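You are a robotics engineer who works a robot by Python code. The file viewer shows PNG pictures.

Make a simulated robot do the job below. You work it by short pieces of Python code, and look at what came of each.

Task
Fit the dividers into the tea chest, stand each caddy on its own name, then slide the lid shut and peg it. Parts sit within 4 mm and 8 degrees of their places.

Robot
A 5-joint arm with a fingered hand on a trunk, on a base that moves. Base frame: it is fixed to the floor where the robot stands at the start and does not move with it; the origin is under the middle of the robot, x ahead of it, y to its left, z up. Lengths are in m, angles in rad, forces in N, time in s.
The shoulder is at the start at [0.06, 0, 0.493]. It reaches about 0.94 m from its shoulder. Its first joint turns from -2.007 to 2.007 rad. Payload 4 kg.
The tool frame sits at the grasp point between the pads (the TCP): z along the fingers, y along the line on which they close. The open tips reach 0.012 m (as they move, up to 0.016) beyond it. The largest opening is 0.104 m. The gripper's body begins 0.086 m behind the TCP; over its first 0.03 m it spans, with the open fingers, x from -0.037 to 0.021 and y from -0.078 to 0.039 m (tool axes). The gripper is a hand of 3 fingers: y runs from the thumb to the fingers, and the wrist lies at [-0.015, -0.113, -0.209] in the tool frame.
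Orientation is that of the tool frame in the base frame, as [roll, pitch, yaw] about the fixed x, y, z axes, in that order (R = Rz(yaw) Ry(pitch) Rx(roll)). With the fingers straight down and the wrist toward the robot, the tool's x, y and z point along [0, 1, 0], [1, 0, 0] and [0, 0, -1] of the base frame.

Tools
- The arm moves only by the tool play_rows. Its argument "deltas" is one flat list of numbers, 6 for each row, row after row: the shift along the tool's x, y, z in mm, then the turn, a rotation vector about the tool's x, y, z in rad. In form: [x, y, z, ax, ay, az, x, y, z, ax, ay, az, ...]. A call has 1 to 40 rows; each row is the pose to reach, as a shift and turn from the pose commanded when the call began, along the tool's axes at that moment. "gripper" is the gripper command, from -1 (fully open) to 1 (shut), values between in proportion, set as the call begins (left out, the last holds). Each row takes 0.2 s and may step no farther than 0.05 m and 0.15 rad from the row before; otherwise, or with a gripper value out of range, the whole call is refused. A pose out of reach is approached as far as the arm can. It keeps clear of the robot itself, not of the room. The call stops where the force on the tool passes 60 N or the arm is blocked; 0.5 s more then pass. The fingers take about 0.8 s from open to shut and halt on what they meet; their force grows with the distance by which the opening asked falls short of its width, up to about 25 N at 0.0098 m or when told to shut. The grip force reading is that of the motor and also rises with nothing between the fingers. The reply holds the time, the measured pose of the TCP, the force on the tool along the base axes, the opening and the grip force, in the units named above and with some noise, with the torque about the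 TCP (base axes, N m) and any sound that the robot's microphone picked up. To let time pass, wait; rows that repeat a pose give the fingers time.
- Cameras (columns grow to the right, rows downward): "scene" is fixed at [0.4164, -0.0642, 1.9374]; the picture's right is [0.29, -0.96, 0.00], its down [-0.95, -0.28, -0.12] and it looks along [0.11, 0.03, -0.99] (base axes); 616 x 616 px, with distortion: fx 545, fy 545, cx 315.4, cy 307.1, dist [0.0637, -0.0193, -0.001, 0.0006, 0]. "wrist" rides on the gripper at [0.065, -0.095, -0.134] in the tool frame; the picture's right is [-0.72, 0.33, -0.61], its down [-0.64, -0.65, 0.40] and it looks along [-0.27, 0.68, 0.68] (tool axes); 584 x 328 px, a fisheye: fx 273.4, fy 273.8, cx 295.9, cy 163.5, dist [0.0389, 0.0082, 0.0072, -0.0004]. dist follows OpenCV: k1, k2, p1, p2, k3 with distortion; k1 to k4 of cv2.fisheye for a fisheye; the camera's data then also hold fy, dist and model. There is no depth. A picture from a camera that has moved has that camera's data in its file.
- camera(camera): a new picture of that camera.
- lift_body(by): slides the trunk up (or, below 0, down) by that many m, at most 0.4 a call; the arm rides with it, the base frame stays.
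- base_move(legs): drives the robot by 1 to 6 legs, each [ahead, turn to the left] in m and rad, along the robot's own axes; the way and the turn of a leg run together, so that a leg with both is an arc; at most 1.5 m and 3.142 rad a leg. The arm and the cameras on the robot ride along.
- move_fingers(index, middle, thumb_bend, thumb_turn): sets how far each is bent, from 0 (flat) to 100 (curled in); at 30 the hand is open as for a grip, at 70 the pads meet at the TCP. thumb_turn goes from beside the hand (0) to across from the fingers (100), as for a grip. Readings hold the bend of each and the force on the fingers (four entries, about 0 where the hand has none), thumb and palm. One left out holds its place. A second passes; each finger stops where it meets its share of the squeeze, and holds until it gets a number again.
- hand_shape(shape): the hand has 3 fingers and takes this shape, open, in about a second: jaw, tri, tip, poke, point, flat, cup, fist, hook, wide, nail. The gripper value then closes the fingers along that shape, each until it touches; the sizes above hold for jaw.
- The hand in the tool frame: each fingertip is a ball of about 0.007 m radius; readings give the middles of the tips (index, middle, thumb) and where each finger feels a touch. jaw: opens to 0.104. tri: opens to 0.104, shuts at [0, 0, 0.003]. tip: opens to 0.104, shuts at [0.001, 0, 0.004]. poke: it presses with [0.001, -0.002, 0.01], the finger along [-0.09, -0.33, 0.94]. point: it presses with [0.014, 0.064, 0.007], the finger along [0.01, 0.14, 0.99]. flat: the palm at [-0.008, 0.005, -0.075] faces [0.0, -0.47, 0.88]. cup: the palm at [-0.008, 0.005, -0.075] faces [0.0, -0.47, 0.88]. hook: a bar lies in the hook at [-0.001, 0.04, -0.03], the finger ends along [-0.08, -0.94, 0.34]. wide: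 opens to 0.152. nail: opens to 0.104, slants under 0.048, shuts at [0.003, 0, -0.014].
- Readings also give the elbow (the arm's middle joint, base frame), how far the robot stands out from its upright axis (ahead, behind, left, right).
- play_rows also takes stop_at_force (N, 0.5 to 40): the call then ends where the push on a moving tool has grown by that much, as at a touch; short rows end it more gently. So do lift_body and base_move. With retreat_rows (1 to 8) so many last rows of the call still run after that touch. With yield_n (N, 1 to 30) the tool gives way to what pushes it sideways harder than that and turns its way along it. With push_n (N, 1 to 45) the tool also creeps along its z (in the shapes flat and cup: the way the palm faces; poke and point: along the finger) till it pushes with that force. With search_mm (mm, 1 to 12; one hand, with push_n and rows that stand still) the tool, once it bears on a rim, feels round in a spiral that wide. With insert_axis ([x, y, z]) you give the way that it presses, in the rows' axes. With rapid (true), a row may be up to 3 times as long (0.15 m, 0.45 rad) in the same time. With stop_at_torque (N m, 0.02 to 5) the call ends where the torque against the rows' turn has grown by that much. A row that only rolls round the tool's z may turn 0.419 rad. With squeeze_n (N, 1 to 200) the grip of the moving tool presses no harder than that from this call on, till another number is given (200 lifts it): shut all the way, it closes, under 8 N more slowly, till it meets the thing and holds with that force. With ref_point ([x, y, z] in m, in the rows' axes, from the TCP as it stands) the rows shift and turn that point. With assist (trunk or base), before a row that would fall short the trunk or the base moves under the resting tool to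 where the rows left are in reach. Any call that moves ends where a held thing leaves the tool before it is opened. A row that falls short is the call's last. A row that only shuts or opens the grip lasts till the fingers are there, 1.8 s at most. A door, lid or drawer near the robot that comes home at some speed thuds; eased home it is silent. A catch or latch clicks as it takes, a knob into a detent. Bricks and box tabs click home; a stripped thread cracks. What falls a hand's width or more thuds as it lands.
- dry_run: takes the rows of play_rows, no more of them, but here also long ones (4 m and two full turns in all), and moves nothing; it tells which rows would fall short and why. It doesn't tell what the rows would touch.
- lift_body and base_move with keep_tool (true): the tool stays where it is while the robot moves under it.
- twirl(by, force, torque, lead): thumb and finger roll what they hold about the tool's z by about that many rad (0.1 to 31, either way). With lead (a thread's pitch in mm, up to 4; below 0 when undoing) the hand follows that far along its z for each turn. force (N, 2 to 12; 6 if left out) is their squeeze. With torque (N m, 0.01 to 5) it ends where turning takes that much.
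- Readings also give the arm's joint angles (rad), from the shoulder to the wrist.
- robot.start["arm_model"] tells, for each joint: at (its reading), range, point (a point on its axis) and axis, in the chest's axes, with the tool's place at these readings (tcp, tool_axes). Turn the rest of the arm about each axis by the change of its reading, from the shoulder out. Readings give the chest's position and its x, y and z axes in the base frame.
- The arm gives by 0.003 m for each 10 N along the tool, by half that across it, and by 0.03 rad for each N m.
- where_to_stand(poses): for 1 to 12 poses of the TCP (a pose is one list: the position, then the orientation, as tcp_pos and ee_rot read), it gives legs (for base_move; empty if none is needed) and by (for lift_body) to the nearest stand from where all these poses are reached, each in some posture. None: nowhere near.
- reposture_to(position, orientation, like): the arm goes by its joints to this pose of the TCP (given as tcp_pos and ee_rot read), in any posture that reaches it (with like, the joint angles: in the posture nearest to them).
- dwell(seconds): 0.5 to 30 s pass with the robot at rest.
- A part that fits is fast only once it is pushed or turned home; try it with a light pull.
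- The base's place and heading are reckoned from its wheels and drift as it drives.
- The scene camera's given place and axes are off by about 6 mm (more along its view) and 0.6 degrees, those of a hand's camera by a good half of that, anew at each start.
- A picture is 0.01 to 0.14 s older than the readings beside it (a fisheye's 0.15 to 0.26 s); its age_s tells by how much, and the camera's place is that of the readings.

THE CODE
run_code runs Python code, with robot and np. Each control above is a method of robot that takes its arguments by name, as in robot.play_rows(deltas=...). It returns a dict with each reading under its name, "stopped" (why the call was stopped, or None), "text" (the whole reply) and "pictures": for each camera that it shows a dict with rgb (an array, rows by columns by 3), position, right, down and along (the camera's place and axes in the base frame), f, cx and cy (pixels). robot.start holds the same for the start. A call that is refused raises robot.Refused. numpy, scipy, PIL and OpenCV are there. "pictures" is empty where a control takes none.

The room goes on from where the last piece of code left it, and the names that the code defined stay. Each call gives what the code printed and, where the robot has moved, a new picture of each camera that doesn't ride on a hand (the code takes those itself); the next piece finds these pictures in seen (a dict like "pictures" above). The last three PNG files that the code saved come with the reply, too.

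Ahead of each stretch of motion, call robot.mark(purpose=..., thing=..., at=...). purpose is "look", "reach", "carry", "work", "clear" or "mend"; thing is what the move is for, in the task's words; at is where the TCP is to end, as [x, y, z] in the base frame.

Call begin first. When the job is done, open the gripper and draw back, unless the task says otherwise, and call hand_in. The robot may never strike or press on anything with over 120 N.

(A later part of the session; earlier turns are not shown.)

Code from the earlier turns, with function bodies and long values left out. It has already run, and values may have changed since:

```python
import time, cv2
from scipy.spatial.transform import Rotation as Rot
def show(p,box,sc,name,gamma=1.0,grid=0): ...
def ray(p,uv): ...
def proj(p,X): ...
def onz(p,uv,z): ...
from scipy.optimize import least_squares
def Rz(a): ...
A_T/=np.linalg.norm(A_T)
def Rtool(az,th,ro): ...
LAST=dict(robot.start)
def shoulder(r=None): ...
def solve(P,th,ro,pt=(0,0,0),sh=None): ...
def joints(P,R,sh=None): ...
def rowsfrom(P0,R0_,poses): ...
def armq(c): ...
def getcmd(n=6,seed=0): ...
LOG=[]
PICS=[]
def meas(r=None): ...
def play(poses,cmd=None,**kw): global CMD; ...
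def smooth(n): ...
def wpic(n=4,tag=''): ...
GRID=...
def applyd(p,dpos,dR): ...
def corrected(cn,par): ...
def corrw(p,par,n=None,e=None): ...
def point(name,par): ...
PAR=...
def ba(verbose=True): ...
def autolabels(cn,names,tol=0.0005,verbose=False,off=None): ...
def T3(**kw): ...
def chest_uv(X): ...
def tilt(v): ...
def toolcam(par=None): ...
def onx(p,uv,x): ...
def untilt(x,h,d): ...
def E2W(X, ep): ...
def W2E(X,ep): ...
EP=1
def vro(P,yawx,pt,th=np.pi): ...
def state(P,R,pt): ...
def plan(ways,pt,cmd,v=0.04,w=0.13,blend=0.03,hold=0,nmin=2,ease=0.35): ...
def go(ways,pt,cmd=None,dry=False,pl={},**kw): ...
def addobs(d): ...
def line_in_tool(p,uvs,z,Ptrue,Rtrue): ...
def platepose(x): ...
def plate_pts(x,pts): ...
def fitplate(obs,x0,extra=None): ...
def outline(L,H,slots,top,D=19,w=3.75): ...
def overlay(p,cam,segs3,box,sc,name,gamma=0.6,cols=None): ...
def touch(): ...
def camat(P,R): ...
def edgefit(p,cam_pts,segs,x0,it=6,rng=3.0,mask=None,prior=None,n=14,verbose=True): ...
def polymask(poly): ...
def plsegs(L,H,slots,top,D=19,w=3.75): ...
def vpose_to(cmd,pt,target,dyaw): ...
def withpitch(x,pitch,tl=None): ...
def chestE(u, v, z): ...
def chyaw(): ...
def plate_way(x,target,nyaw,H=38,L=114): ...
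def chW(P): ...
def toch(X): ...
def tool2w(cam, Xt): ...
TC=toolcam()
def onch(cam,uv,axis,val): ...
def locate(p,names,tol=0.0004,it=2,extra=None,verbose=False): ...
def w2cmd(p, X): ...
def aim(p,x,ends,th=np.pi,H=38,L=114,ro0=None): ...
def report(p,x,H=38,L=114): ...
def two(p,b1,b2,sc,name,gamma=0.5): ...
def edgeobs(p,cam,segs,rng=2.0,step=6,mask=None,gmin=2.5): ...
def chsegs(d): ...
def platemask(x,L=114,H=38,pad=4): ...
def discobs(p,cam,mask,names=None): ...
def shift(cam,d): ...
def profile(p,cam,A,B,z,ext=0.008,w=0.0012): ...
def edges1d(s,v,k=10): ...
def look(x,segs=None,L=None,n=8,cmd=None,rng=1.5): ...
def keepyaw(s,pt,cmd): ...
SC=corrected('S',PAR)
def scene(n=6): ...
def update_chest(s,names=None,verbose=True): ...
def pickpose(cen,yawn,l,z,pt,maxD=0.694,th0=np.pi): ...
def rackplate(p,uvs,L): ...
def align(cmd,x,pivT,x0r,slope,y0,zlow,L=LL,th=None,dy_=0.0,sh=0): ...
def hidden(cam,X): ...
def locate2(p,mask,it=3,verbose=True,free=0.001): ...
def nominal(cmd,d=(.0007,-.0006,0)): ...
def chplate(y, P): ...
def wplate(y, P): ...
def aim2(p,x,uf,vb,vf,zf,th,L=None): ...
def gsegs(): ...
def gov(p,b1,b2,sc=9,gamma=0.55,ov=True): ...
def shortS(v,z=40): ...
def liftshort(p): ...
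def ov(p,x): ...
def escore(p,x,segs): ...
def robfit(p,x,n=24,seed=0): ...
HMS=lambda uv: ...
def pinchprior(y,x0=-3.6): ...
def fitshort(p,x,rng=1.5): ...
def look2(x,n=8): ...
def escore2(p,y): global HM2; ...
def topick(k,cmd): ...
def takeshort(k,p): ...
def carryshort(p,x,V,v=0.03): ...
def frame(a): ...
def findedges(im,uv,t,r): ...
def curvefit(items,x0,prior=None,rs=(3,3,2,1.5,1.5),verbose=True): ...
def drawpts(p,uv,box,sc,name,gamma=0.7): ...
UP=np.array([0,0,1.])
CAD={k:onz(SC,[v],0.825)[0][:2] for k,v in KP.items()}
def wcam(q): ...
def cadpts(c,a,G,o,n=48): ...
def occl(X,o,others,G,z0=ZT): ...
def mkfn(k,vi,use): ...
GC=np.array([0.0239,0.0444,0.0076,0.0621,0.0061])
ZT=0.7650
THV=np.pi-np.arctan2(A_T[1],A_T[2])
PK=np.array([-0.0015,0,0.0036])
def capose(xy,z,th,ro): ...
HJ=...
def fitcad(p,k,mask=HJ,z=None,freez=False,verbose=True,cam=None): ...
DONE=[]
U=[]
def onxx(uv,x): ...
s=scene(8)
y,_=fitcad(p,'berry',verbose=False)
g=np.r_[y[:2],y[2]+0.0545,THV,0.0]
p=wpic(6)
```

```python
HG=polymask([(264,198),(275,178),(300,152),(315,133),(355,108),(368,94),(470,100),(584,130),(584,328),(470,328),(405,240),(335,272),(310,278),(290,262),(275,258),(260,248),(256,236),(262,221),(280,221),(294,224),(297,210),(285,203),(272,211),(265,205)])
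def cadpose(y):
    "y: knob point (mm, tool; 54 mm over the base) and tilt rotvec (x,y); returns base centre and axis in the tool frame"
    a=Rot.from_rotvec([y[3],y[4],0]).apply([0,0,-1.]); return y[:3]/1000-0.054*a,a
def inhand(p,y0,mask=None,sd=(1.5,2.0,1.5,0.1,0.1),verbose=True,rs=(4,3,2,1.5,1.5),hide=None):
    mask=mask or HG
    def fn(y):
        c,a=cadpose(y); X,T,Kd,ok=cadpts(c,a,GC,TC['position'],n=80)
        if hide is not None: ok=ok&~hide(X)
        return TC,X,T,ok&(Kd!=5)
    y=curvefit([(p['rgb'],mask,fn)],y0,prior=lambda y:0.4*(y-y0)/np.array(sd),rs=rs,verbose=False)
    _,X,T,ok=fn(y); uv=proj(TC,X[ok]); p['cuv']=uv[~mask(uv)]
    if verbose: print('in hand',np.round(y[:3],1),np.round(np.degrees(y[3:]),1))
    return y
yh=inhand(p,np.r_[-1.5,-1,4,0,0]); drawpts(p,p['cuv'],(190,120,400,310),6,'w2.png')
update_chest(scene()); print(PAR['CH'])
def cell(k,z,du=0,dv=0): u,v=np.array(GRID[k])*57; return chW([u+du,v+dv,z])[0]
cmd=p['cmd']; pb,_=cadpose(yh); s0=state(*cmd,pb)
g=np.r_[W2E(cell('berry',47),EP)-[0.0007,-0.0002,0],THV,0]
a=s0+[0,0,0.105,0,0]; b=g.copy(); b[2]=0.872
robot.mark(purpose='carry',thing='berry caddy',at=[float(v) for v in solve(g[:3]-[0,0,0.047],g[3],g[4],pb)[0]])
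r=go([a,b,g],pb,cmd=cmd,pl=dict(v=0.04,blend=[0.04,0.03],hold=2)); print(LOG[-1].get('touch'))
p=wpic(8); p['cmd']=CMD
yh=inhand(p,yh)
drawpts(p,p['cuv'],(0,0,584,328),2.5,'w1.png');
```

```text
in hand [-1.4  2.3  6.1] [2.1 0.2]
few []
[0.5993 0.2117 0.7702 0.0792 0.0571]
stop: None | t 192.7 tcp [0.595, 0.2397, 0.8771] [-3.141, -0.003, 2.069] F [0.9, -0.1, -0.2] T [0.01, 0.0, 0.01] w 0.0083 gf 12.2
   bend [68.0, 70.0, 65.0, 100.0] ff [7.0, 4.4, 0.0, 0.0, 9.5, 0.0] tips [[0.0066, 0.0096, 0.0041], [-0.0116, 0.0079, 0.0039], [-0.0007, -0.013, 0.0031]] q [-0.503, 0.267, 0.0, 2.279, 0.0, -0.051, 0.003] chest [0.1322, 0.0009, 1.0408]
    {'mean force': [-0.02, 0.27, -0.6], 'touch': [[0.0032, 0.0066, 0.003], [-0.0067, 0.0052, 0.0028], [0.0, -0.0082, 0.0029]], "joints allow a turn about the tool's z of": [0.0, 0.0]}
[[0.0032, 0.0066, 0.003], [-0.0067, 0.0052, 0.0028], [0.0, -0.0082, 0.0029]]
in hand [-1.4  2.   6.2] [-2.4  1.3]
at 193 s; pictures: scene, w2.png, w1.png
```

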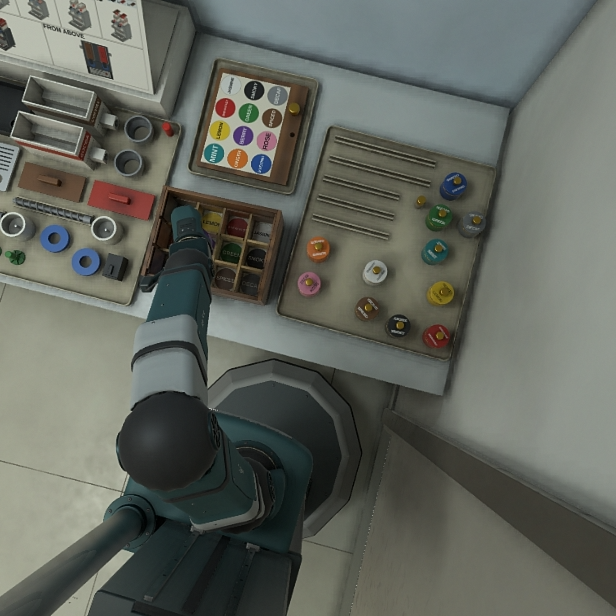

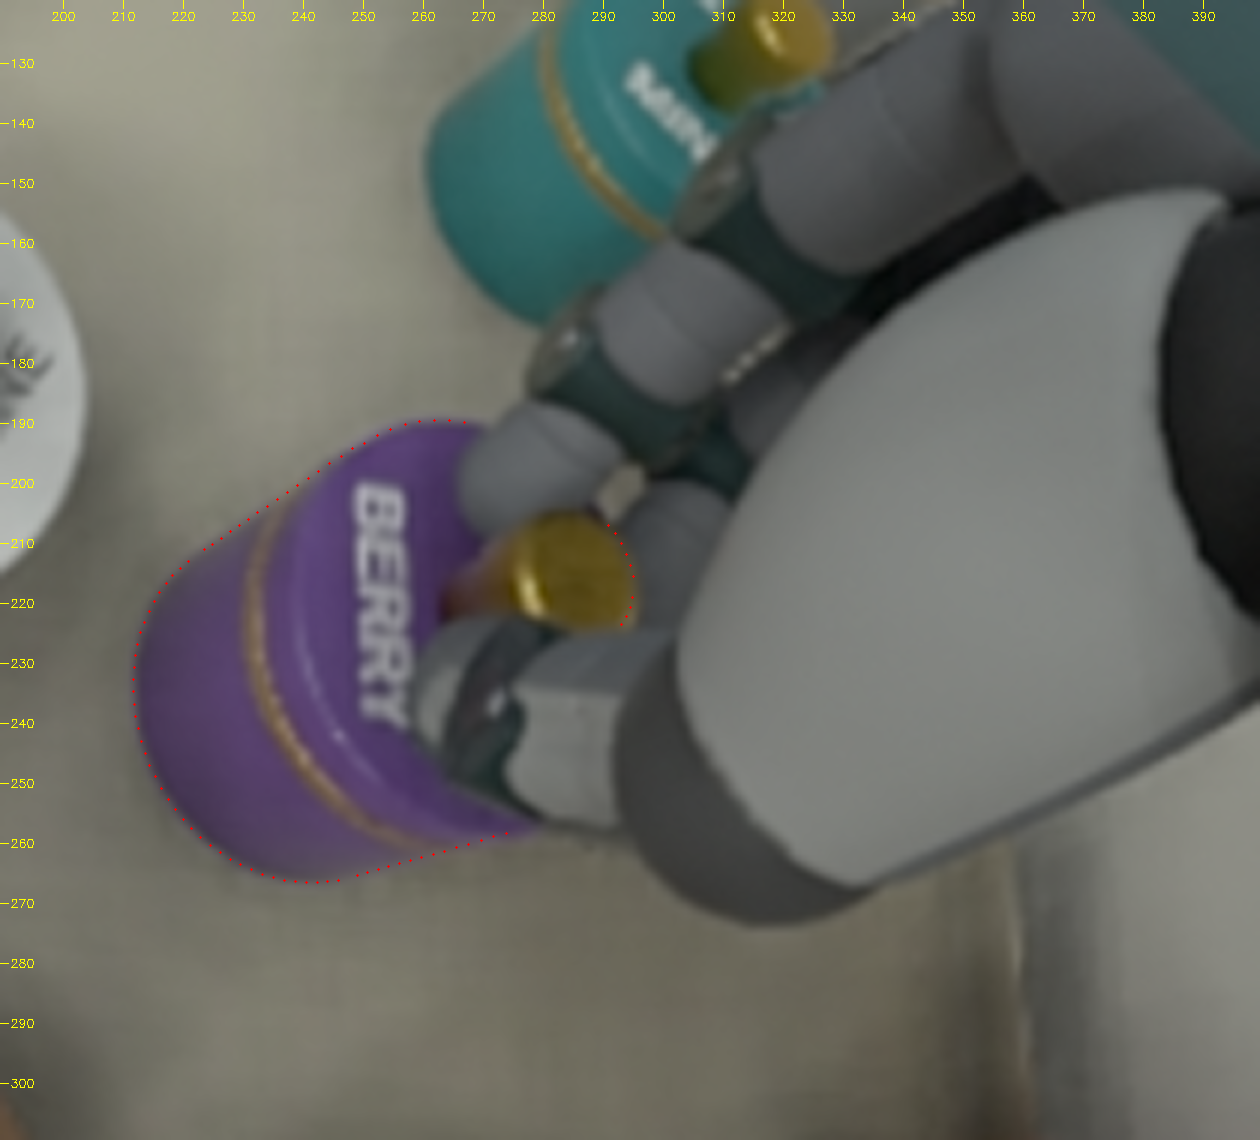

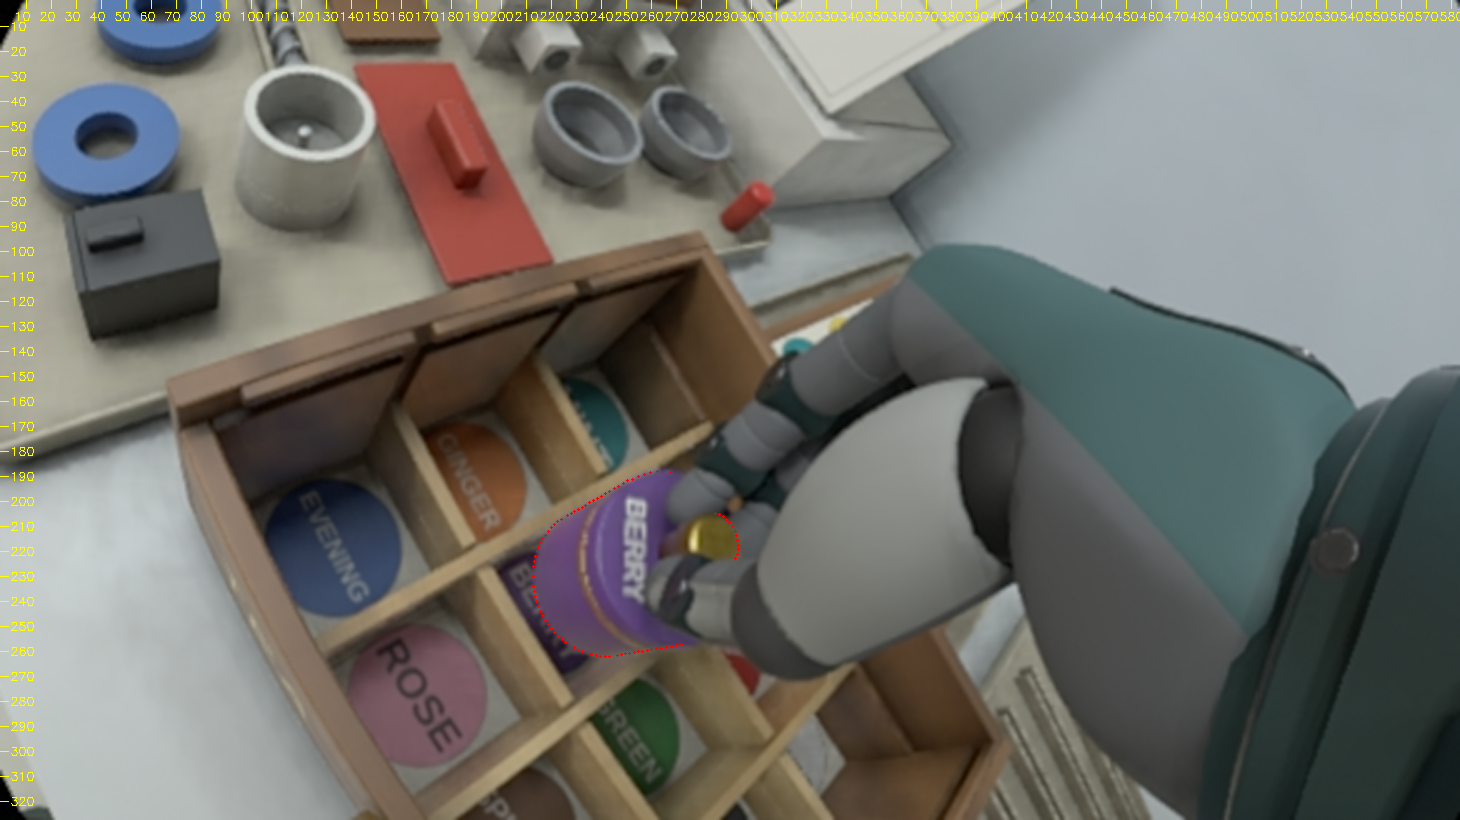

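```python
def chedges():
    s=[((95,-123.5,81.8),(95,123.5,81.8)),((87,-111,81.8),(87,111,81.8)),((95,123.5,81.8),(-95,123.5,81.8)),((95,-123.5,81.8),(-95,-123.5,81.8)),((-95,-110,69.5),(-95,-22,69.5)),((-95,110,69.5),(-95,22,69.5)),((-87,-110,69.5),(-87,110,69.5))]
    for u in(28.5,-28.5):
        for a,b in((107,63),(51,6),(-6,-51),(-63,-107)):
            for e in(-2.5,2.5): s.append(((u+e,a,40),(u+e,b,40)))
    for v in(57,0,-57):
        for a,b in((80,34),(23,-23),(-34,-80)):
            for e in(-2.5,2.5): s.append(((a,v+e,40),(b,v+e,40)))
    X=[];T=[]
    for a,b in s:
        a=np.array(a,float);b=np.array(b,float); n=max(3,int(np.linalg.norm(b-a)/6)); X.append(np.linspace(a,b,n+2)[1:-1]); T.append(np.tile((b-a)/np.linalg.norm(b-a),(n,1)))
    return np.concatenate(X),np.concatenate(T)
CEX,CET=chedges()
def wallhid(o,Q):
    "o camera and Q points in chest mm; hidden by the walls"
    d=o-Q; h=np.zeros(len(Q),bool)
    for ax,val,top,lim in((0,87,82,124),(0,-87,69.5,124),(1,111.5,82,95),(1,-111.5,82,95),(0,95,82,124),(0,-95,69.5,124),(1,123.5,82,95),(1,-123.5,82,95)):
        t=(val-Q[:,ax])/d[:,ax]; r=Q+d*t[:,None]; h|=(t>0.004)&(t<1)&(r[:,2]<top+1.5)&(abs(r[:,1-ax])<lim)
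    return h
def cadmask(y,grow=3):
    c,a=cadpose(y); e1,e2,_=frame(a); ph=np.linspace(0,2*np.pi,40)[:,None]; ring=np.cos(ph)*e1+np.sin(ph)*e2
    uv=proj(TC,np.r_[c+ring*GC[0],c+ring*GC[0]+a*GC[1],c+ring*GC[2]+a*GC[3]]); m=np.zeros((328,584),np.uint8); cv2.fillConvexPoly(m,cv2.convexHull(np.round(uv).astype(np.int32)),1); m=cv2.dilate(m,np.ones((2*grow+1,)*2,np.uint8))
    return lambda uv:m[np.clip(uv[:,1].astype(int),0,327),np.clip(uv[:,0].astype(int),0,583)]>0
def locate3(p,mask,free=0.6,verbose=True,rs=(3,2,1.5,1.5)):
    Pc,Rc=p['cmd']; e=PAR['E%d'%EP]; Pw=E2W(Pc,EP); Rw=Rz(e[2])@Rc; G=PAR['CH'].copy()
    pose=lambda d:(Pw+d[:3]/1000,Rot.from_rotvec(d[3:6]/1000).as_matrix()@Rw)
    cam0=camat(Pw,Rw); use=~wallhid(toch(cam0['position'])[0],CEX); Xw=chW(CEX)
    if DONE: use&=~occl(Xw,cam0['position'],[cell(k,0) for k in DONE],GC+[0.002,0,0.002,0,0])
    use&=(Xw-cam0['position'])@cam0['along']>0.03
    def fn(d):
        R=Rz(G[3]+d[8]/1000); return camat(*pose(d)),G[:3]+np.r_[d[6:8]/1000,0]+CEX/1000@R.T,CET@R.T,use
    d=curvefit([(p['rgb'],mask,fn)],np.zeros(9),prior=lambda d:0.6*d/np.array([1.5]*3+[3.5]*3+[free,free,free*4]),rs=rs,verbose=verbose)
    cam,X,_,_=fn(d); uv=proj(cam,X[use]); p['huv']=uv[~mask(uv)]
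    G[:2]+=d[6:8]/1000; G[3]+=d[8]/1000; PAR['CH']=G; p['true']=pose(d); p['d']=d; cam=dict(cam); cam['rgb']=p['rgb']; p['cam']=cam
    if verbose: print('locate d mm',np.round(d[:3],1),'deg',np.round(np.degrees(d[3:6]/1000),2),'chest',np.round(d[6:8],1),round(np.degrees(d[8]/1000),2))
    return cam
def cadreport(p,y,k):
    P,R=p['true']; c,a=cadpose(y); q=toch([P+R@c,P+R@(c+a*0.0444)]); u,v=np.array(GRID[k])*57; print(k,'base off',np.round(q[0]-[u,v,0],1),'lid off',np.round(q[1]-[u,v,0],1)); return q-[u,v,0]
cm=cadmask(yh); locate3(p,lambda uv:HG(uv)|cm(uv)); q=cadreport(p,yh,'berry')
drawpts(p,np.r_[p['huv'],p['cuv']],(50,70,420,328),4,'w1.png');
```

```text
curvefit n [238] med 0.22
locate d mm [-0.2 -0.9 -0.9] deg [ 0.02  0.2  -0.11] chest [0.  0.1] 0.03
berry base off [ 1.9  1.9 46. ] lid off [ 0.8  0.2 90.3]
at 193 s; pictures: w1.png
```

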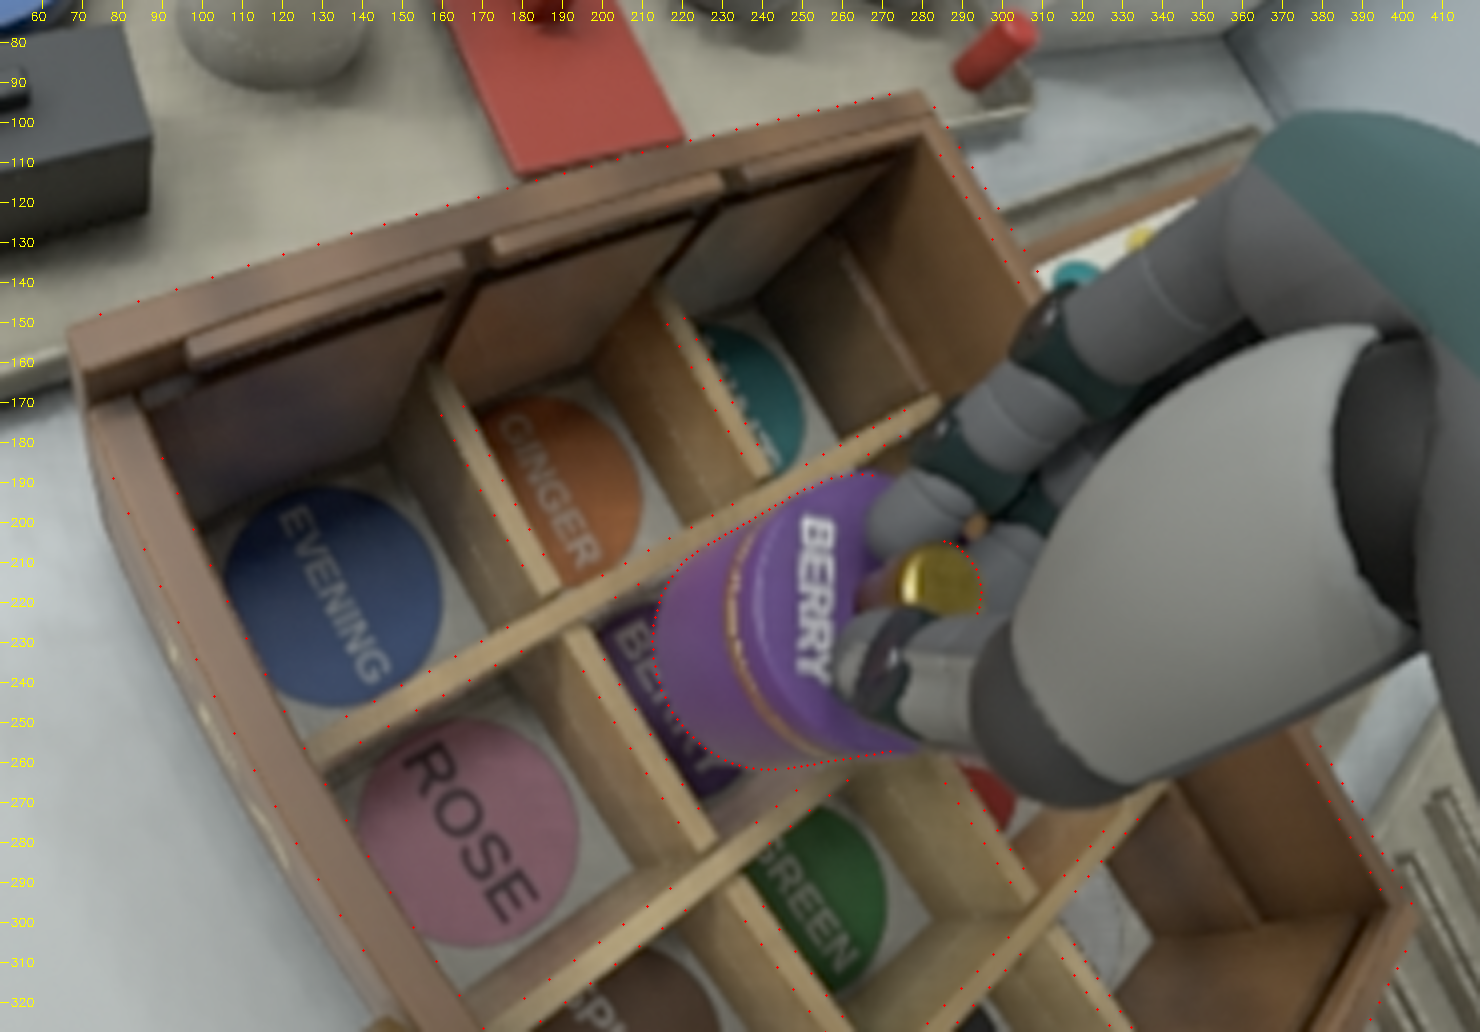

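```python
def lower(p,y,k,du=0,dv=0,zend=-0.3,F=4):
    P,R=p['true']; c,a=cadpose(y); ax=(R@a)@Rz(PAR['CH'][3]); j=joints(*p['cmd']); lean=ax[:2]*20
    u,v=np.array(GRID[k])*57
    W=[np.r_[w2cmd(p,chW([q]))[0],j['th'],j['ro']] for q in ((u+du*0.5,v+dv*0.5,42.5),(u+du*0.5,v+dv*0.5,38),(u+du-lean[0],v+dv-lean[1],zend+GC[0]*1000*np.linalg.norm(ax[:2])))]
    r=go(W,c,cmd=p['cmd'],pl=dict(v=0.0062,blend=0.0015,hold=0,ease=0.75),stop_at_force=F); print(LOG[-1].get('touch')); return r
r=lower(p,yh,'berry')
p=wpic(6); p['cmd']=getcmd()[:2] if LAST['stopped'] else CMD
def checkin(p,y,k):
    cm=cadmask(y); locate3(p,lambda uv:HG(uv)|cm(uv)); P,R=p['true']
    y=inhand(p,y,hide=lambda X:toch(X@R.T+P)[:,2]<41,sd=(0.7,1,1,0.05,0.05),rs=(3,2,1.5)); cadreport(p,y,k)
    drawpts(p,np.r_[p['huv'],p['cuv']],(100,100,400,328),4.5,'w1.png'); return y
yh=checkin(p,yh,'berry')
```

```text
stop: None | t 195.0 tcp [0.5934, 0.2404, 0.8315] [-3.141, -0.004, 2.071] F [0.9, 0.8, -1.4] T [-0.03, 0.02, 0.0] w 0.0082 gf 11.9
   bend [68.0, 69.0, 65.0, 100.0] ff [6.8, 5.0, 0.0, 0.1, 9.5, 0.1] tips [[0.0066, 0.0096, 0.0041], [-0.0116, 0.0079, 0.0039], [-0.0007, -0.013, 0.0031]] q [-0.504, 0.386, 0.0, 2.295, 0.0, -0.182, 0.005] chest [0.1323, 0.0009, 1.0408]
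    {'touch': [[0.002, 0.0057, 0.0029], [-0.0069, 0.0041, 0.003], [-0.0001, -0.0084, 0.0033]], "joints allow a turn about the tool's z of": [0.0, 0.0]}
[[0.002, 0.0057, 0.0029], [-0.0069, 0.0041, 0.003], [-0.0001, -0.0084, 0.0033]]
curvefit n [199] med 0.16
locate d mm [-0.6  0.1  1.2] deg [0.15 0.27 0.03] chest [ 0.1 -0. ] -0.02
in hand [-1.8  1.4  5.8] [-3.2  5.3]
berry base off [-1.   5.   3.6] lid off [-1.4  0.2 47.7]
at 195 s; pictures: scene, w1.png
```

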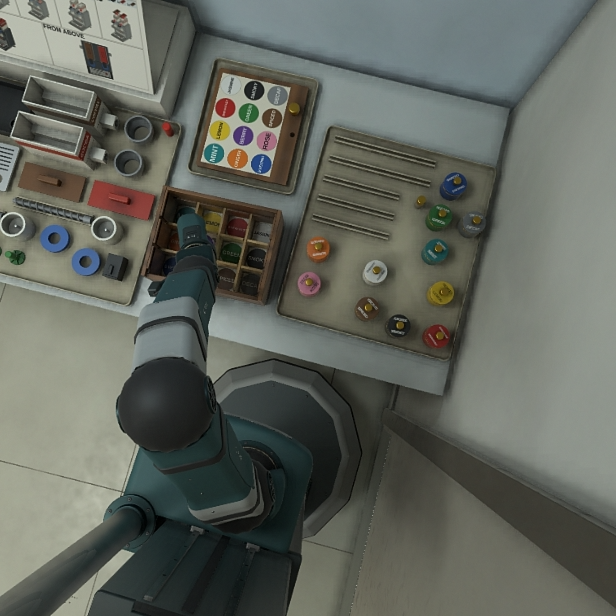

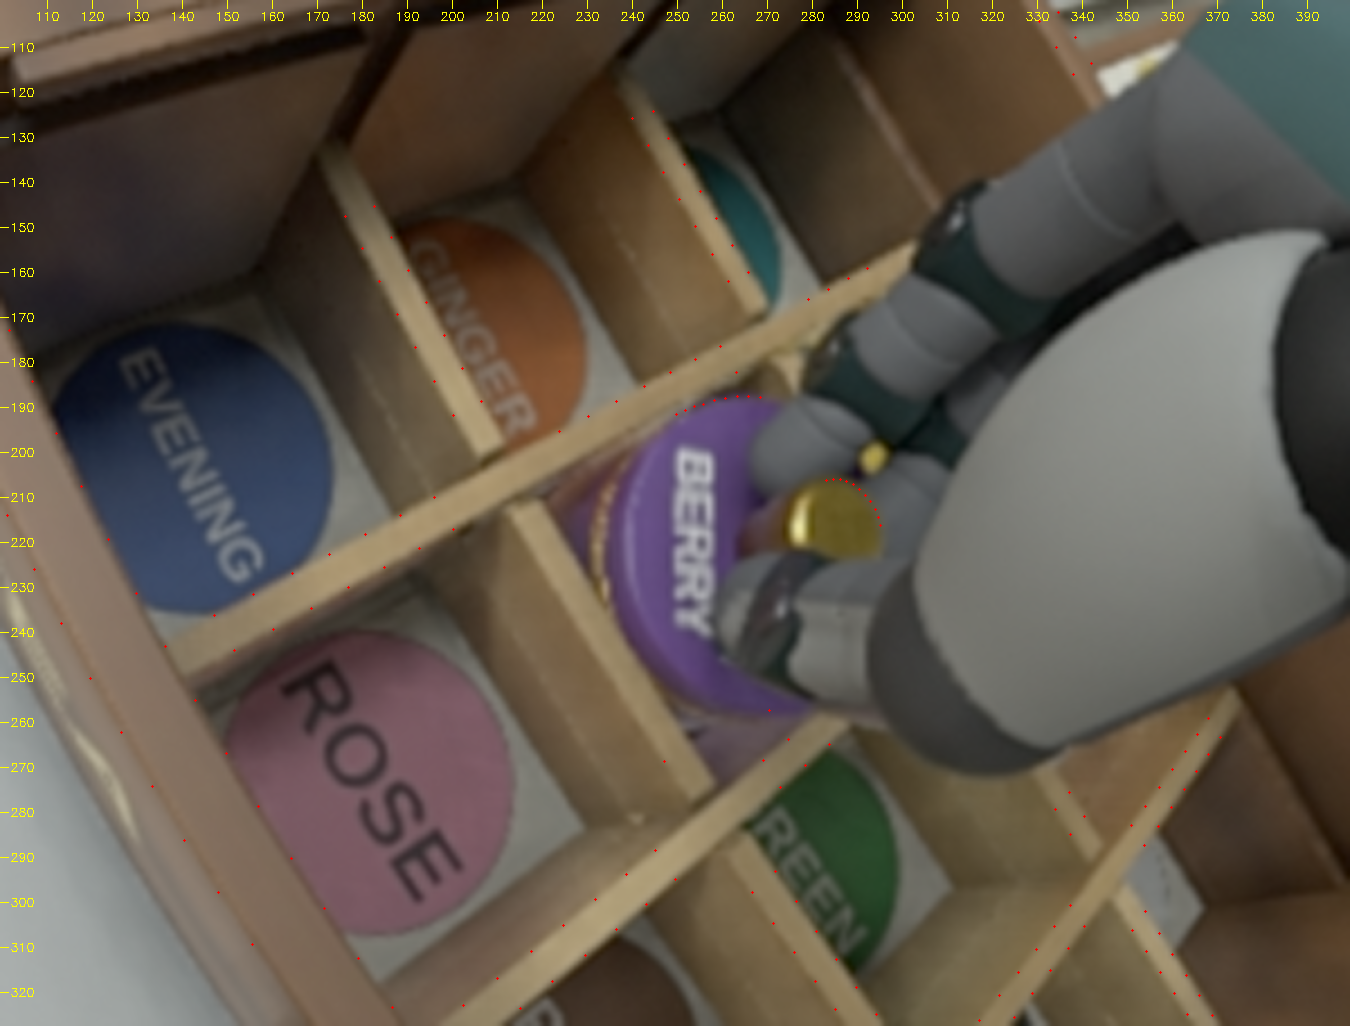

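```python
for nm,uv,xs in (('iPIP',(309.8,148.5),(17,17.5,18)),('iDIP',(283,176.5),(14.5,15,15.5)),('mDIP',(307,196),(-11,-12,-13)),('tIP',(271.5,234),(7,8,9)),('tMCP',(318,246),(-2,0,2)),('itip',(276.5,198.5),(6.3,)),('mtip',(300,211),(-11,))):
    for x_ in xs:
        P_,t=onxx(uv,x_); print(nm,np.round(P_,1),round(t))
show(p,(250,120,370,280),8,'w2.png',0.6,10);
```

```text
iPIP [ 17.   27.5 -33.2] 161
iPIP [ 17.5  26.2 -34.4] 159
iPIP [ 18.   24.8 -35.5] 157
iDIP [14.5 19.4 -8.1] 173
iDIP [15.  18.2 -9.5] 171
iDIP [ 15.5  17.  -10.8] 169
mDIP [-11.   27.4   0.1] 192
mDIP [-12.   29.1   2. ] 194
mDIP [-13.   30.8   3.9] 197
tIP [  7.  -21.6 -13.4] 148
tIP [  8.  -22.9 -15.7] 145
tIP [  9.  -24.2 -18. ] 143
tMCP [ -2.  -30.4 -44.9] 124
tMCP [  0.  -32.4 -47.7] 120
tMCP [  2.  -34.3 -50.6] 116
itip [ 6.3 13.2  5.8] 182
mtip [-11.   14.    1.1] 184
at 195 s; pictures: w2.png
```

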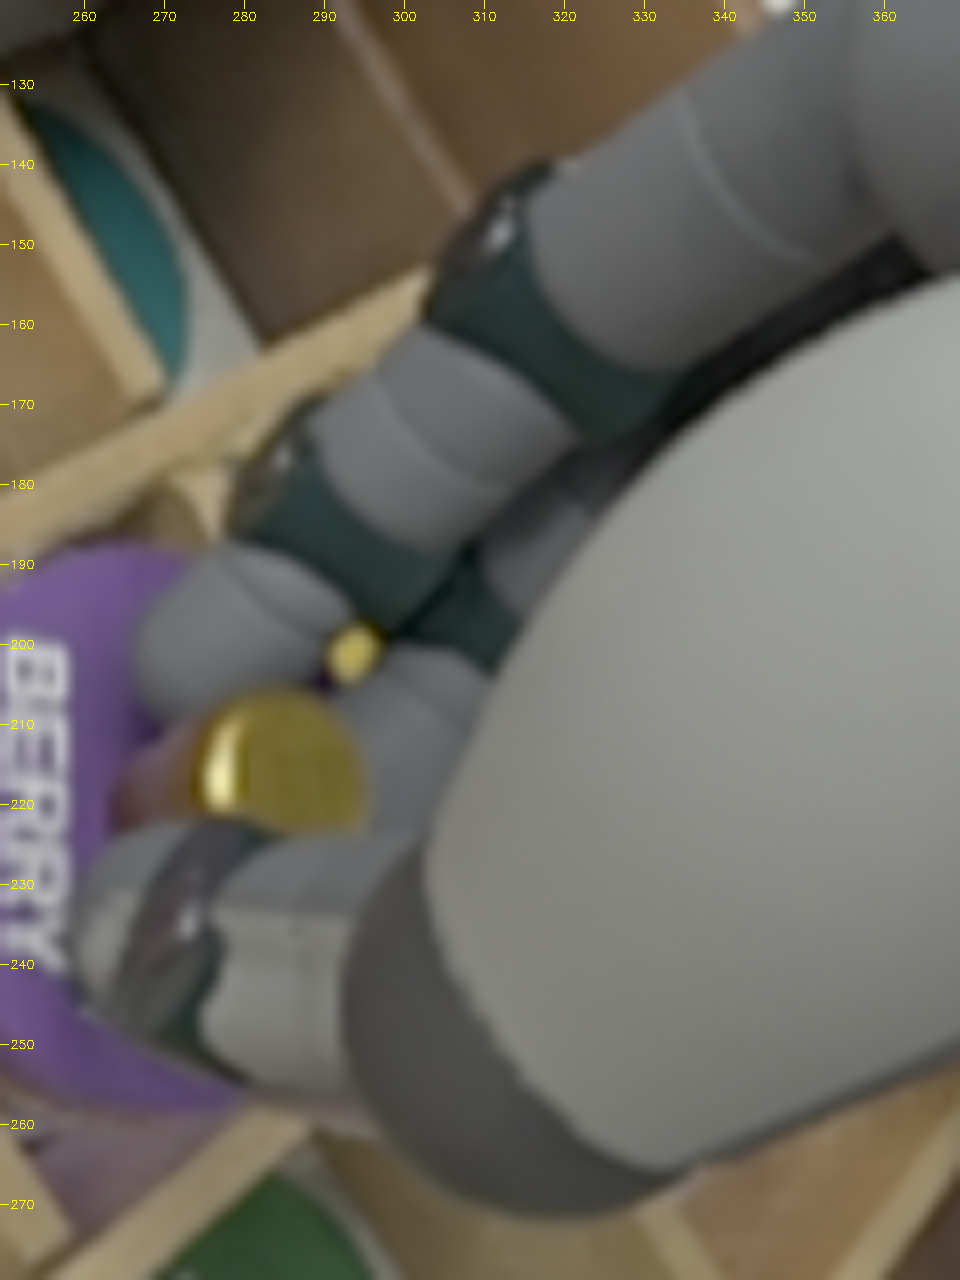

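```python
def handballs(op=3.5,middle=True):
    F=[[(6.5,9.6+op,4,7),(7.3,16.5+op*.85,-11,7.5),(9.5,25+op*.55,-35.5,8),(13,27,-77,9.5)],
       [(-11.3,8.5+op,4,7),(-11.5,20+op*.85,-10,7.5),(-12,35+op*.55,-35,8.5),(-13,30,-80,10)] if middle else [(-11,-5,-55,7),(-11.5,2,-36,7.5),(-12,24,-34,8.5),(-13,30,-80,10)],
       [(0,-13.5-op,3,7),(0,-24-op*.85,-16,8.5),(0,-33-op*.4,-48,11.5),(3,-55,-90,17)]]
    B=[np.linspace(a,b,8) for f_ in F for a,b in zip(f_,f_[1:])]
    B.append(np.array([(x_,y_,z_,12) for x_ in(-25,9) for y_ in(-66,-35,0,27) for z_ in(-98,-116)]))
    return np.concatenate(B)
BOX=[((87,-123.5,0),(95,123.5,82)),((-95,-123.5,0),(-87,123.5,69.5)),((-95,115.5,0),(95,123.5,82)),((-95,-123.5,0),(95,-115.5,82)),((-70,111.5,0),(87,116,82)),((-70,-116,0),(87,-111.5,82)),((-87,111.5,0),(87,116,69.5)),((-87,-116,0),(87,-111.5,69.5)),((-114,-12,55),(-95,12,70))]
def boxd(Q,b): return np.linalg.norm(np.maximum(np.maximum(np.array(b[0])-Q,Q-np.array(b[1])),0),axis=1)
def g2s(be,ga):
    "lean -> th, ro. ga>0: fingers point forward (wrist toward the robot); be>0: body leans to tool +x"
    g=np.array([-np.sin(be),-np.sin(ga)*np.cos(be),np.cos(ga)*np.cos(be)])
    th=np.pi-np.arccos(g@A_T); f_=lambda ro:(Rtool(0,th,ro[0]).T@[0,0,-1.])-g
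    ro=least_squares(f_,[0.0]).x[0]; return th,ro,g
PKH=np.array([-0.001,-0.0005,0.0037]); TIPS=np.array([(6.5,9.6,4),(-11.3,8.5,4),(0,-13.5,3)])
def clear(k,th,ro,g,zg,B,du=0,dv=0):
    P,R,az=solve(W2E(cell(k,zg,du,dv),EP),th,ro,PKH); Q=toch(E2W(P,EP)+B[:,:3]/1000@R.T)
    D=np.array([boxd(Q,b)-B[:,3] for b in BOX]); i=np.unravel_index(D.argmin(),D.shape); return D.min(),i
def tiph(g): return -(TIPS-PKH*1000)@g
GS={(b,c):g2s(np.radians(b),np.radians(c)) for b in range(-36,37,4) for c in range(-20,33,4)}
for mid in(True,False):
    B=handballs(3.0,mid); print('middle',mid)
    for k in GRID:
        res=[]
        for (b,c),(th,ro,g) in GS.items():
            h=tiph(g) if mid else tiph(g)[[0,2]]; sp=h.max()-h.min(); zg=59.0-h.max()
            if sp>9: continue
            d,i=clear(k,th,ro,g,zg,B); res.append((d,sp,b,c,zg,i))
        ok=[r_ for r_ in res if r_[0]>=3]; best=min(ok,key=lambda r_:r_[1]+0.02*abs(r_[2])) if ok else max(res)
        z=[r_ for r_ in res if r_[2]==0 and r_[3]==0][0]
        print('  ',k,'upright %.1f'%z[0],'best d %.1f spread %.1f be %d ga %d zg %.1f'%best[:5],best[5])
```

```text
middle True
   mint upright -7.2 best d 3.4 spread 8.5 be 0 ga 24 zg 55.2 (np.int64(0), np.int64(34))
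   lemon upright -7.2 best d 3.4 spread 5.9 be -20 ga 8 zg 54.6 (np.int64(0), np.int64(35))
   breakfast upright -7.2 best d 4.0 spread 7.1 be -24 ga 8 zg 53.9 (np.int64(0), np.int64(35))
   jasmine upright -7.2 best d 3.2 spread 8.1 be -8 ga 20 zg 54.8 (np.int64(0), np.int64(34))
   ginger upright -1.0 best d 3.2 spread 1.3 be 4 ga 4 zg 58.1 (np.int64(4), np.int64(10))
   berry upright 42.4 best d 45.7 spread 0.6 be 0 ga 4 zg 58.6 (np.int64(0), np.int64(39))
   green upright 42.0 best d 45.4 spread 0.6 be 0 ga 4 zg 58.6 (np.int64(0), np.int64(39))
   smoky upright 11.0 best d 11.0 spread 0.6 be 0 ga 4 zg 58.6 (np.int64(5), np.int64(24))
   evening upright -1.9 best d 3.3 spread 5.6 be 8 ga -8 zg 56.4 (np.int64(1), np.int64(53))
   rose upright 1.3 best d 3.1 spread 3.1 be -4 ga -4 zg 57.5 (np.int64(1), np.int64(53))
   spiced upright 0.4 best d 3.2 spread 4.6 be -4 ga -8 zg 56.6 (np.int64(1), np.int64(53))
   decaf upright -0.3 best d 3.5 spread 5.8 be 0 ga -12 zg 55.6 (np.int64(1), np.int64(53))
middle False
   mint upright -0.2 best d 3.2 spread 0.5 be 4 ga 0 zg 58.2 (np.int64(4), np.int64(11))
   lemon upright 4.6 best d 8.8 spread 0.2 be -4 ga 4 zg 59.1 (np.int64(0), np.int64(11))
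   breakfast upright 2.9 best d 6.9 spread 0.2 be -4 ga 4 zg 59.1 (np.int64(0), np.int64(11))
   jasmine upright 1.4 best d 5.0 spread 0.2 be -4 ga 4 zg 59.1 (np.int64(0), np.int64(11))
   ginger upright -1.0 best d 5.8 spread 0.1 be 8 ga 0 zg 58.2 (np.int64(4), np.int64(11))
   berry upright 53.3 best d 51.7 spread 0.2 be -4 ga 4 zg 59.1 (np.int64(1), np.int64(60))
   green upright 53.0 best d 50.5 spread 0.2 be -4 ga 4 zg 59.1 (np.int64(1), np.int64(60))
   smoky upright 13.2 best d 11.7 spread 0.2 be -4 ga 4 zg 59.1 (np.int64(5), np.int64(58))
   evening upright -1.9 best d 3.3 spread 3.3 be 8 ga -8 zg 56.4 (np.int64(1), np.int64(53))
   rose upright 1.3 best d 3.1 spread 3.1 be -4 ga -4 zg 57.5 (np.int64(1), np.int64(53))
   spiced upright 0.4 best d 3.1 spread 4.1 be 24 ga -16 zg 54.7 (np.int64(1), np.int64(53))
   decaf upright -0.3 best d 3.3 spread 5.3 be 4 ga -12 zg 55.6 (np.int64(1), np.int64(53))
at 195 s; pictures: none, as the robot has not moved
```

```python
PB=PICS[-4]; print(PB['tcp'][0]); cam=camat(*PB['cmd'])
show(PB,(280,0,400,328),4,'w2.png',1.3,10)
for uv in [(309.5,24),(313,55),(320.5,100),(343.5,290),(345,320)]: print(uv,onz(cam,[uv],0.761)[0])
s=scene(4); show(s,(420,90,540,420),4,'s1.png',0.8,10)
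for uv in [(510.5,108),(486,220),(470,290),(446,392)]: print(uv,onz(SC,[uv],0.761)[0])
```

```text
[ 0.6383 -0.196   0.8494]
(309.5, 24) [ 1.0935 -0.3209  0.761 ]
(313, 55) [ 0.9866 -0.3225  0.761 ]
(320.5, 100) [ 0.878  -0.3303  0.761 ]
(343.5, 290) [ 0.6017 -0.3458  0.761 ]
(345, 320) [ 0.567  -0.3456  0.761 ]
(510.5, 108) [ 1.095  -0.3134  0.761 ]
(486, 220) [ 0.8346 -0.3284  0.761 ]
(470, 290) [ 0.6751 -0.3354  0.761 ]
(446, 392) [ 0.449  -0.3428  0.761 ]
at 195 s; pictures: w2.png, s1.png
```

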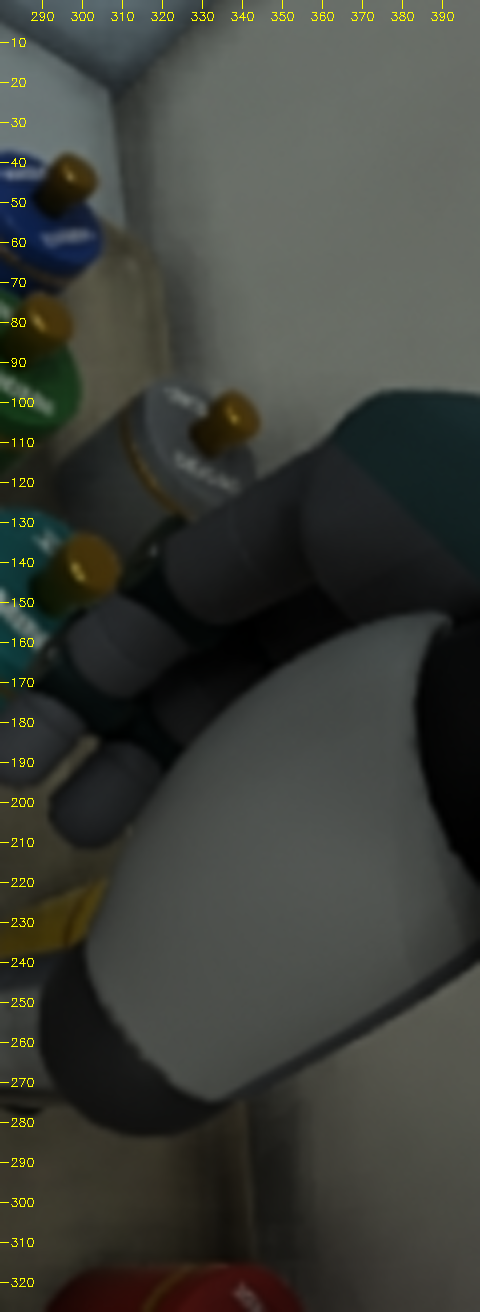

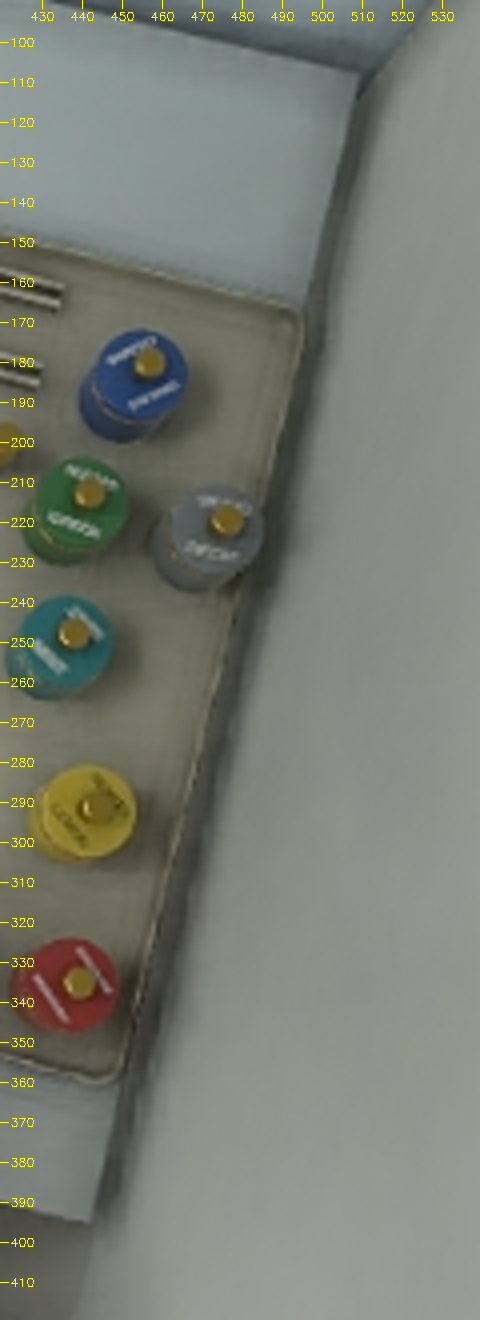

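```python
def wallclear(k,th,ro,op=8,mid=True):
    B=handballs(op,mid); P,R,_=solve(np.r_[CAD[k],0.821],th,ro,PKH); Q=P+B[:,:3]/1000@R.T
    n=np.array([-0.0433,0.999,0]); return ((Q-[0.807,-0.3265,0])@n*1000-B[:,3]).min()
def lean(be,ga): return g2s(np.radians(be),np.radians(ga))
def nextcad(k,be,ga,prev=None,cmd=None,grip=0.58,up=0.028,first=True):
    "let go (if holding), rise, go over caddy k; picture"
    th,ro,g=lean(be,ga); cmd=cmd or (getcmd()[:2] if LAST['stopped'] else CMD); s0=state(*cmd,PKH)
    e=np.r_[W2E(np.r_[CAD[k],ZT+0.056+up],EP)+CO,th,ro]
    if prev:
        robot.mark(purpose='clear',thing=prev+' caddy',at=[float(v) for v in cmd[0]+[0,0,0.045]])
        r=play([cmd],cmd,gripper=grip); DONE.append(prev)
    a=s0.copy(); a[2]=0.885; b=e.copy(); b[2]=0.875
    robot.mark(purpose='reach',thing=k+' caddy',at=[float(v) for v in solve(e[:3]-[0,0,up],th,ro,PKH)[0]])
    r=go([a,b,e],PKH,cmd=cmd,pl=dict(v=0.045,blend=[0.022,0.04],hold=2))
    if r is None: return
    p=wpic(6); p['cmd']=CMD; p['thro']=(th,ro); y,uv=fitcad(p,k); p['y']=y
    drawpts(p,uv,(130,100,400,328),4.5,'w1.png'); return p
CO=np.array([-0.002,0,0])
for k in CAD:
    if k not in('berry',): print(k,[round(wallclear(k,*lean(b,c)[:2]),1) for b,c in((0,3),(-8,0),(-12,-4),(-16,-4))])
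p=nextcad('smoky',0,3,prev='berry',cmd=p['cmd'])
```

```text
jasmine [np.float64(165.9), np.float64(182.5), np.float64(190.5), np.float64(192.3)]
spiced [np.float64(163.4), np.float64(179.1), np.float64(187.7), np.float64(189.5)]
smoky [np.float64(90.9), np.float64(103.9), np.float64(112.0), np.float64(115.5)]
mint [np.float64(51.4), np.float64(66.0), np.float64(75.1), np.float64(76.9)]
ginger [np.float64(300.1), np.float64(307.0), np.float64(308.2), np.float64(309.7)]
rose [np.float64(299.9), np.float64(307.6), np.float64(308.6), np.float64(310.0)]
breakfast [np.float64(7.7), np.float64(17.9), np.float64(24.2), np.float64(30.0)]
lemon [np.float64(19.5), np.float64(32.1), np.float64(39.9), np.float64(43.8)]
decaf [np.float64(-11.9), np.float64(2.2), np.float64(11.0), np.float64(13.2)]
green [np.float64(60.7), np.float64(76.2), np.float64(84.8), np.float64(86.5)]
evening [np.float64(46.5), np.float64(62.3), np.float64(70.7), np.float64(72.4)]
stop: None | t 196.1 tcp [0.5933, 0.2403, 0.8317] [-3.141, -0.004, 2.071] F [0.7, -0.7, -0.1] T [-0.02, -0.03, -0.01] w 0.0236 gf 0.0
   bend [62.0, 62.0, 61.0, 100.0] ff [0.0, 0.1, 0.1, 0.0, 0.0, 0.0] tips [[0.0054, 0.0188, 0.0041], [-0.0107, 0.0173, 0.004], [0.0, -0.0188, 0.0027]] q [-0.504, 0.384, 0.0, 2.295, 0.0, -0.182, 0.005] chest [0.1322, 0.0009, 1.0408]
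    {'mean force': [-0.23, -0.07, -0.23], "joints allow a turn about the tool's z of": [0.0, 0.0]}
18 would fall short: row 9, 10, 11, 12, 13 (row 9: joint 3 at its end (1 is at the shoulder); short by 0.043 m and 0.122 rad; another posture of the arm reaches the last pose; with assist the robot looks for a place from which the rows are in reach)
fingertips at the last pose, as now bent (base frame): [[0.568, -0.207, 0.85], [0.559, -0.221, 0.85], [0.533, -0.193, 0.849]] {'az': np.float64(-0.5540505530050912), 'th': np.float64(2.443451579984276), 'ro': np.float64(-2.1261837245284893e-16), 'off': np.float64(1.825616528566969e-16), 'r': np.float64(0.28691251006509105), 'dz': np.float64(0.014894264893796194), 'D': np.float64(0.2872988471236485)}
at 196 s; pictures: scene
```

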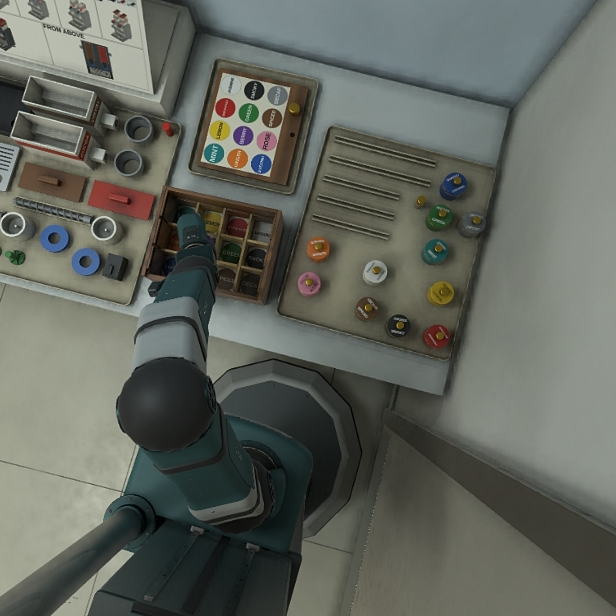

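```python
am=robot.start['arm_model']
for j in (am['joints'] if isinstance(am,dict) and 'joints' in am else am): print(j)
def need(xy,z,be,ga,dzs=0):
    th,ro,_=lean(be,ga); P,R,_=solve(np.r_[xy,z],th,ro,PKH); j=joints(P,R,shoulder()+[0,0,dzs]); return round(j['D'],3)
for dzs in(0,0.1,0.15,0.2):
    print(dzs,'cells',{k:[need(cell(k,0)[:2],z,0,-4,dzs) for z in(0.826,0.92)] for k in('decaf','spiced','smoky','evening')},'tray',{k:[need(CAD[k],z,0,0,dzs) for z in(0.82,0.92)] for k in('rose','spiced','evening')})
```

```text
at
range
point
axis
slides
tcp
tool_axes
0 cells {'decaf': [np.float64(0.279), np.float64(0.296)], 'spiced': [np.float64(0.297), np.float64(0.313)], 'smoky': [np.float64(0.335), np.float64(0.349)], 'evening': [np.float64(0.353), np.float64(0.366)]} tray {'rose': [np.float64(0.278), np.float64(0.293)], 'spiced': [np.float64(0.284), np.float64(0.299)], 'evening': [np.float64(0.611), np.float64(0.618)]}
0.1 cells {'decaf': [np.float64(0.295), np.float64(0.279)], 'spiced': [np.float64(0.312), np.float64(0.297)], 'smoky': [np.float64(0.348), np.float64(0.335)], 'evening': [np.float64(0.365), np.float64(0.353)]} tray {'rose': [np.float64(0.298), np.float64(0.278)], 'spiced': [np.float64(0.304), np.float64(0.284)], 'evening': [np.float64(0.62), np.float64(0.611)]}
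0.15 cells {'decaf': [np.float64(0.314), np.float64(0.284)], 'spiced': [np.float64(0.33), np.float64(0.301)], 'smoky': [np.float64(0.364), np.float64(0.338)], 'evening': [np.float64(0.381), np.float64(0.356)]} tray {'rose': [np.float64(0.32), np.float64(0.284)], 'spiced': [np.float64(0.325), np.float64(0.29)], 'evening': [np.float64(0.631), np.float64(0.613)]}
0.2 cells {'decaf': [np.float64(0.34), np.float64(0.297)], 'spiced': [np.float64(0.355), np.float64(0.313)], 'smoky': [np.float64(0.387), np.float64(0.349)], 'evening': [np.float64(0.403), np.float64(0.367)]} tray {'rose': [np.float64(0.347), np.float64(0.298)], 'spiced': [np.float64(0.352), np.float64(0.304)], 'evening': [np.float64(0.645), np.float64(0.62)]}
at 196 s; pictures: none, as the robot has not moved
```

```python
print(am['range'],am['slides'])
L1,L2=0.3414,0.3565
for q4 in(2.3,2.35,2.4,2.44,2.5,2.6): print(q4,np.sqrt(L1*L1+L2*L2+2*L1*L2*np.cos(q4)))
cmd=CMD
for k,xy,z in (('decaf cell',cell('decaf',0)[:2],0.826),('rose',CAD['rose'],0.82),('r.37',(0.562,0),0.83),('r.36',(0.552,0),0.83),('r.35',(0.542,0),0.83)):
    th,ro,_=lean(0,0); P,R,_=solve(np.r_[xy,z],th,ro,PKH); r=robot.dry_run(deltas=rowsfrom(*cmd,[(P,R)])); print(k,round(joints(P,R)['D'],3),r['text'][:160])
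```

```text
[[-1.95477, 1.95477], [-0.31416, 2.70526], [0.0, 0.0], [0.03491, 2.56563], [0.0, 0.0], [-2.00713, 2.00713], [-3.00197, 3.00197]] [False, False, False, False, False, False, False]
2.3 0.2854163628751924
2.35 0.269430988817767
2.4 0.2532807909645696
2.44 0.24024922138810767
2.5 0.22052952900252018
2.6 0.1872535501791272
decaf cell 0.264 would fall short: row 1 (row 1: joint 3 at its end (1 is at the shoulder); short by 0.008 m and 0.017 rad; the last pose is in reach with the trunk moved by -0.
rose 0.278 every row is in reach
fingertips at the last pose, as now bent (base frame): [[0.602, 0.008, 0.82], [0.601, -0.009, 0.82], [0.565, 0.004, 0.821]]
r.37 0.257 would fall short: row 1 (row 1: joint 3 at its end (1 is at the shoulder); short by 0.059 m and 0.14 rad; the last pose is in reach with the trunk moved by -0.1
r.36 0.247 would fall short: row 1 (row 1: joint 3 at its end (1 is at the shoulder); short by 0.084 m and 0.192 rad; the last pose is in reach with the trunk moved by -0.
r.35 0.237 would fall short: row 1 (row 1: joint 3 at its end (1 is at the shoulder); short by 0.097 m and 0.227 rad; the last pose is in reach with the trunk moved by -0.
at 196 s; pictures: scene
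```

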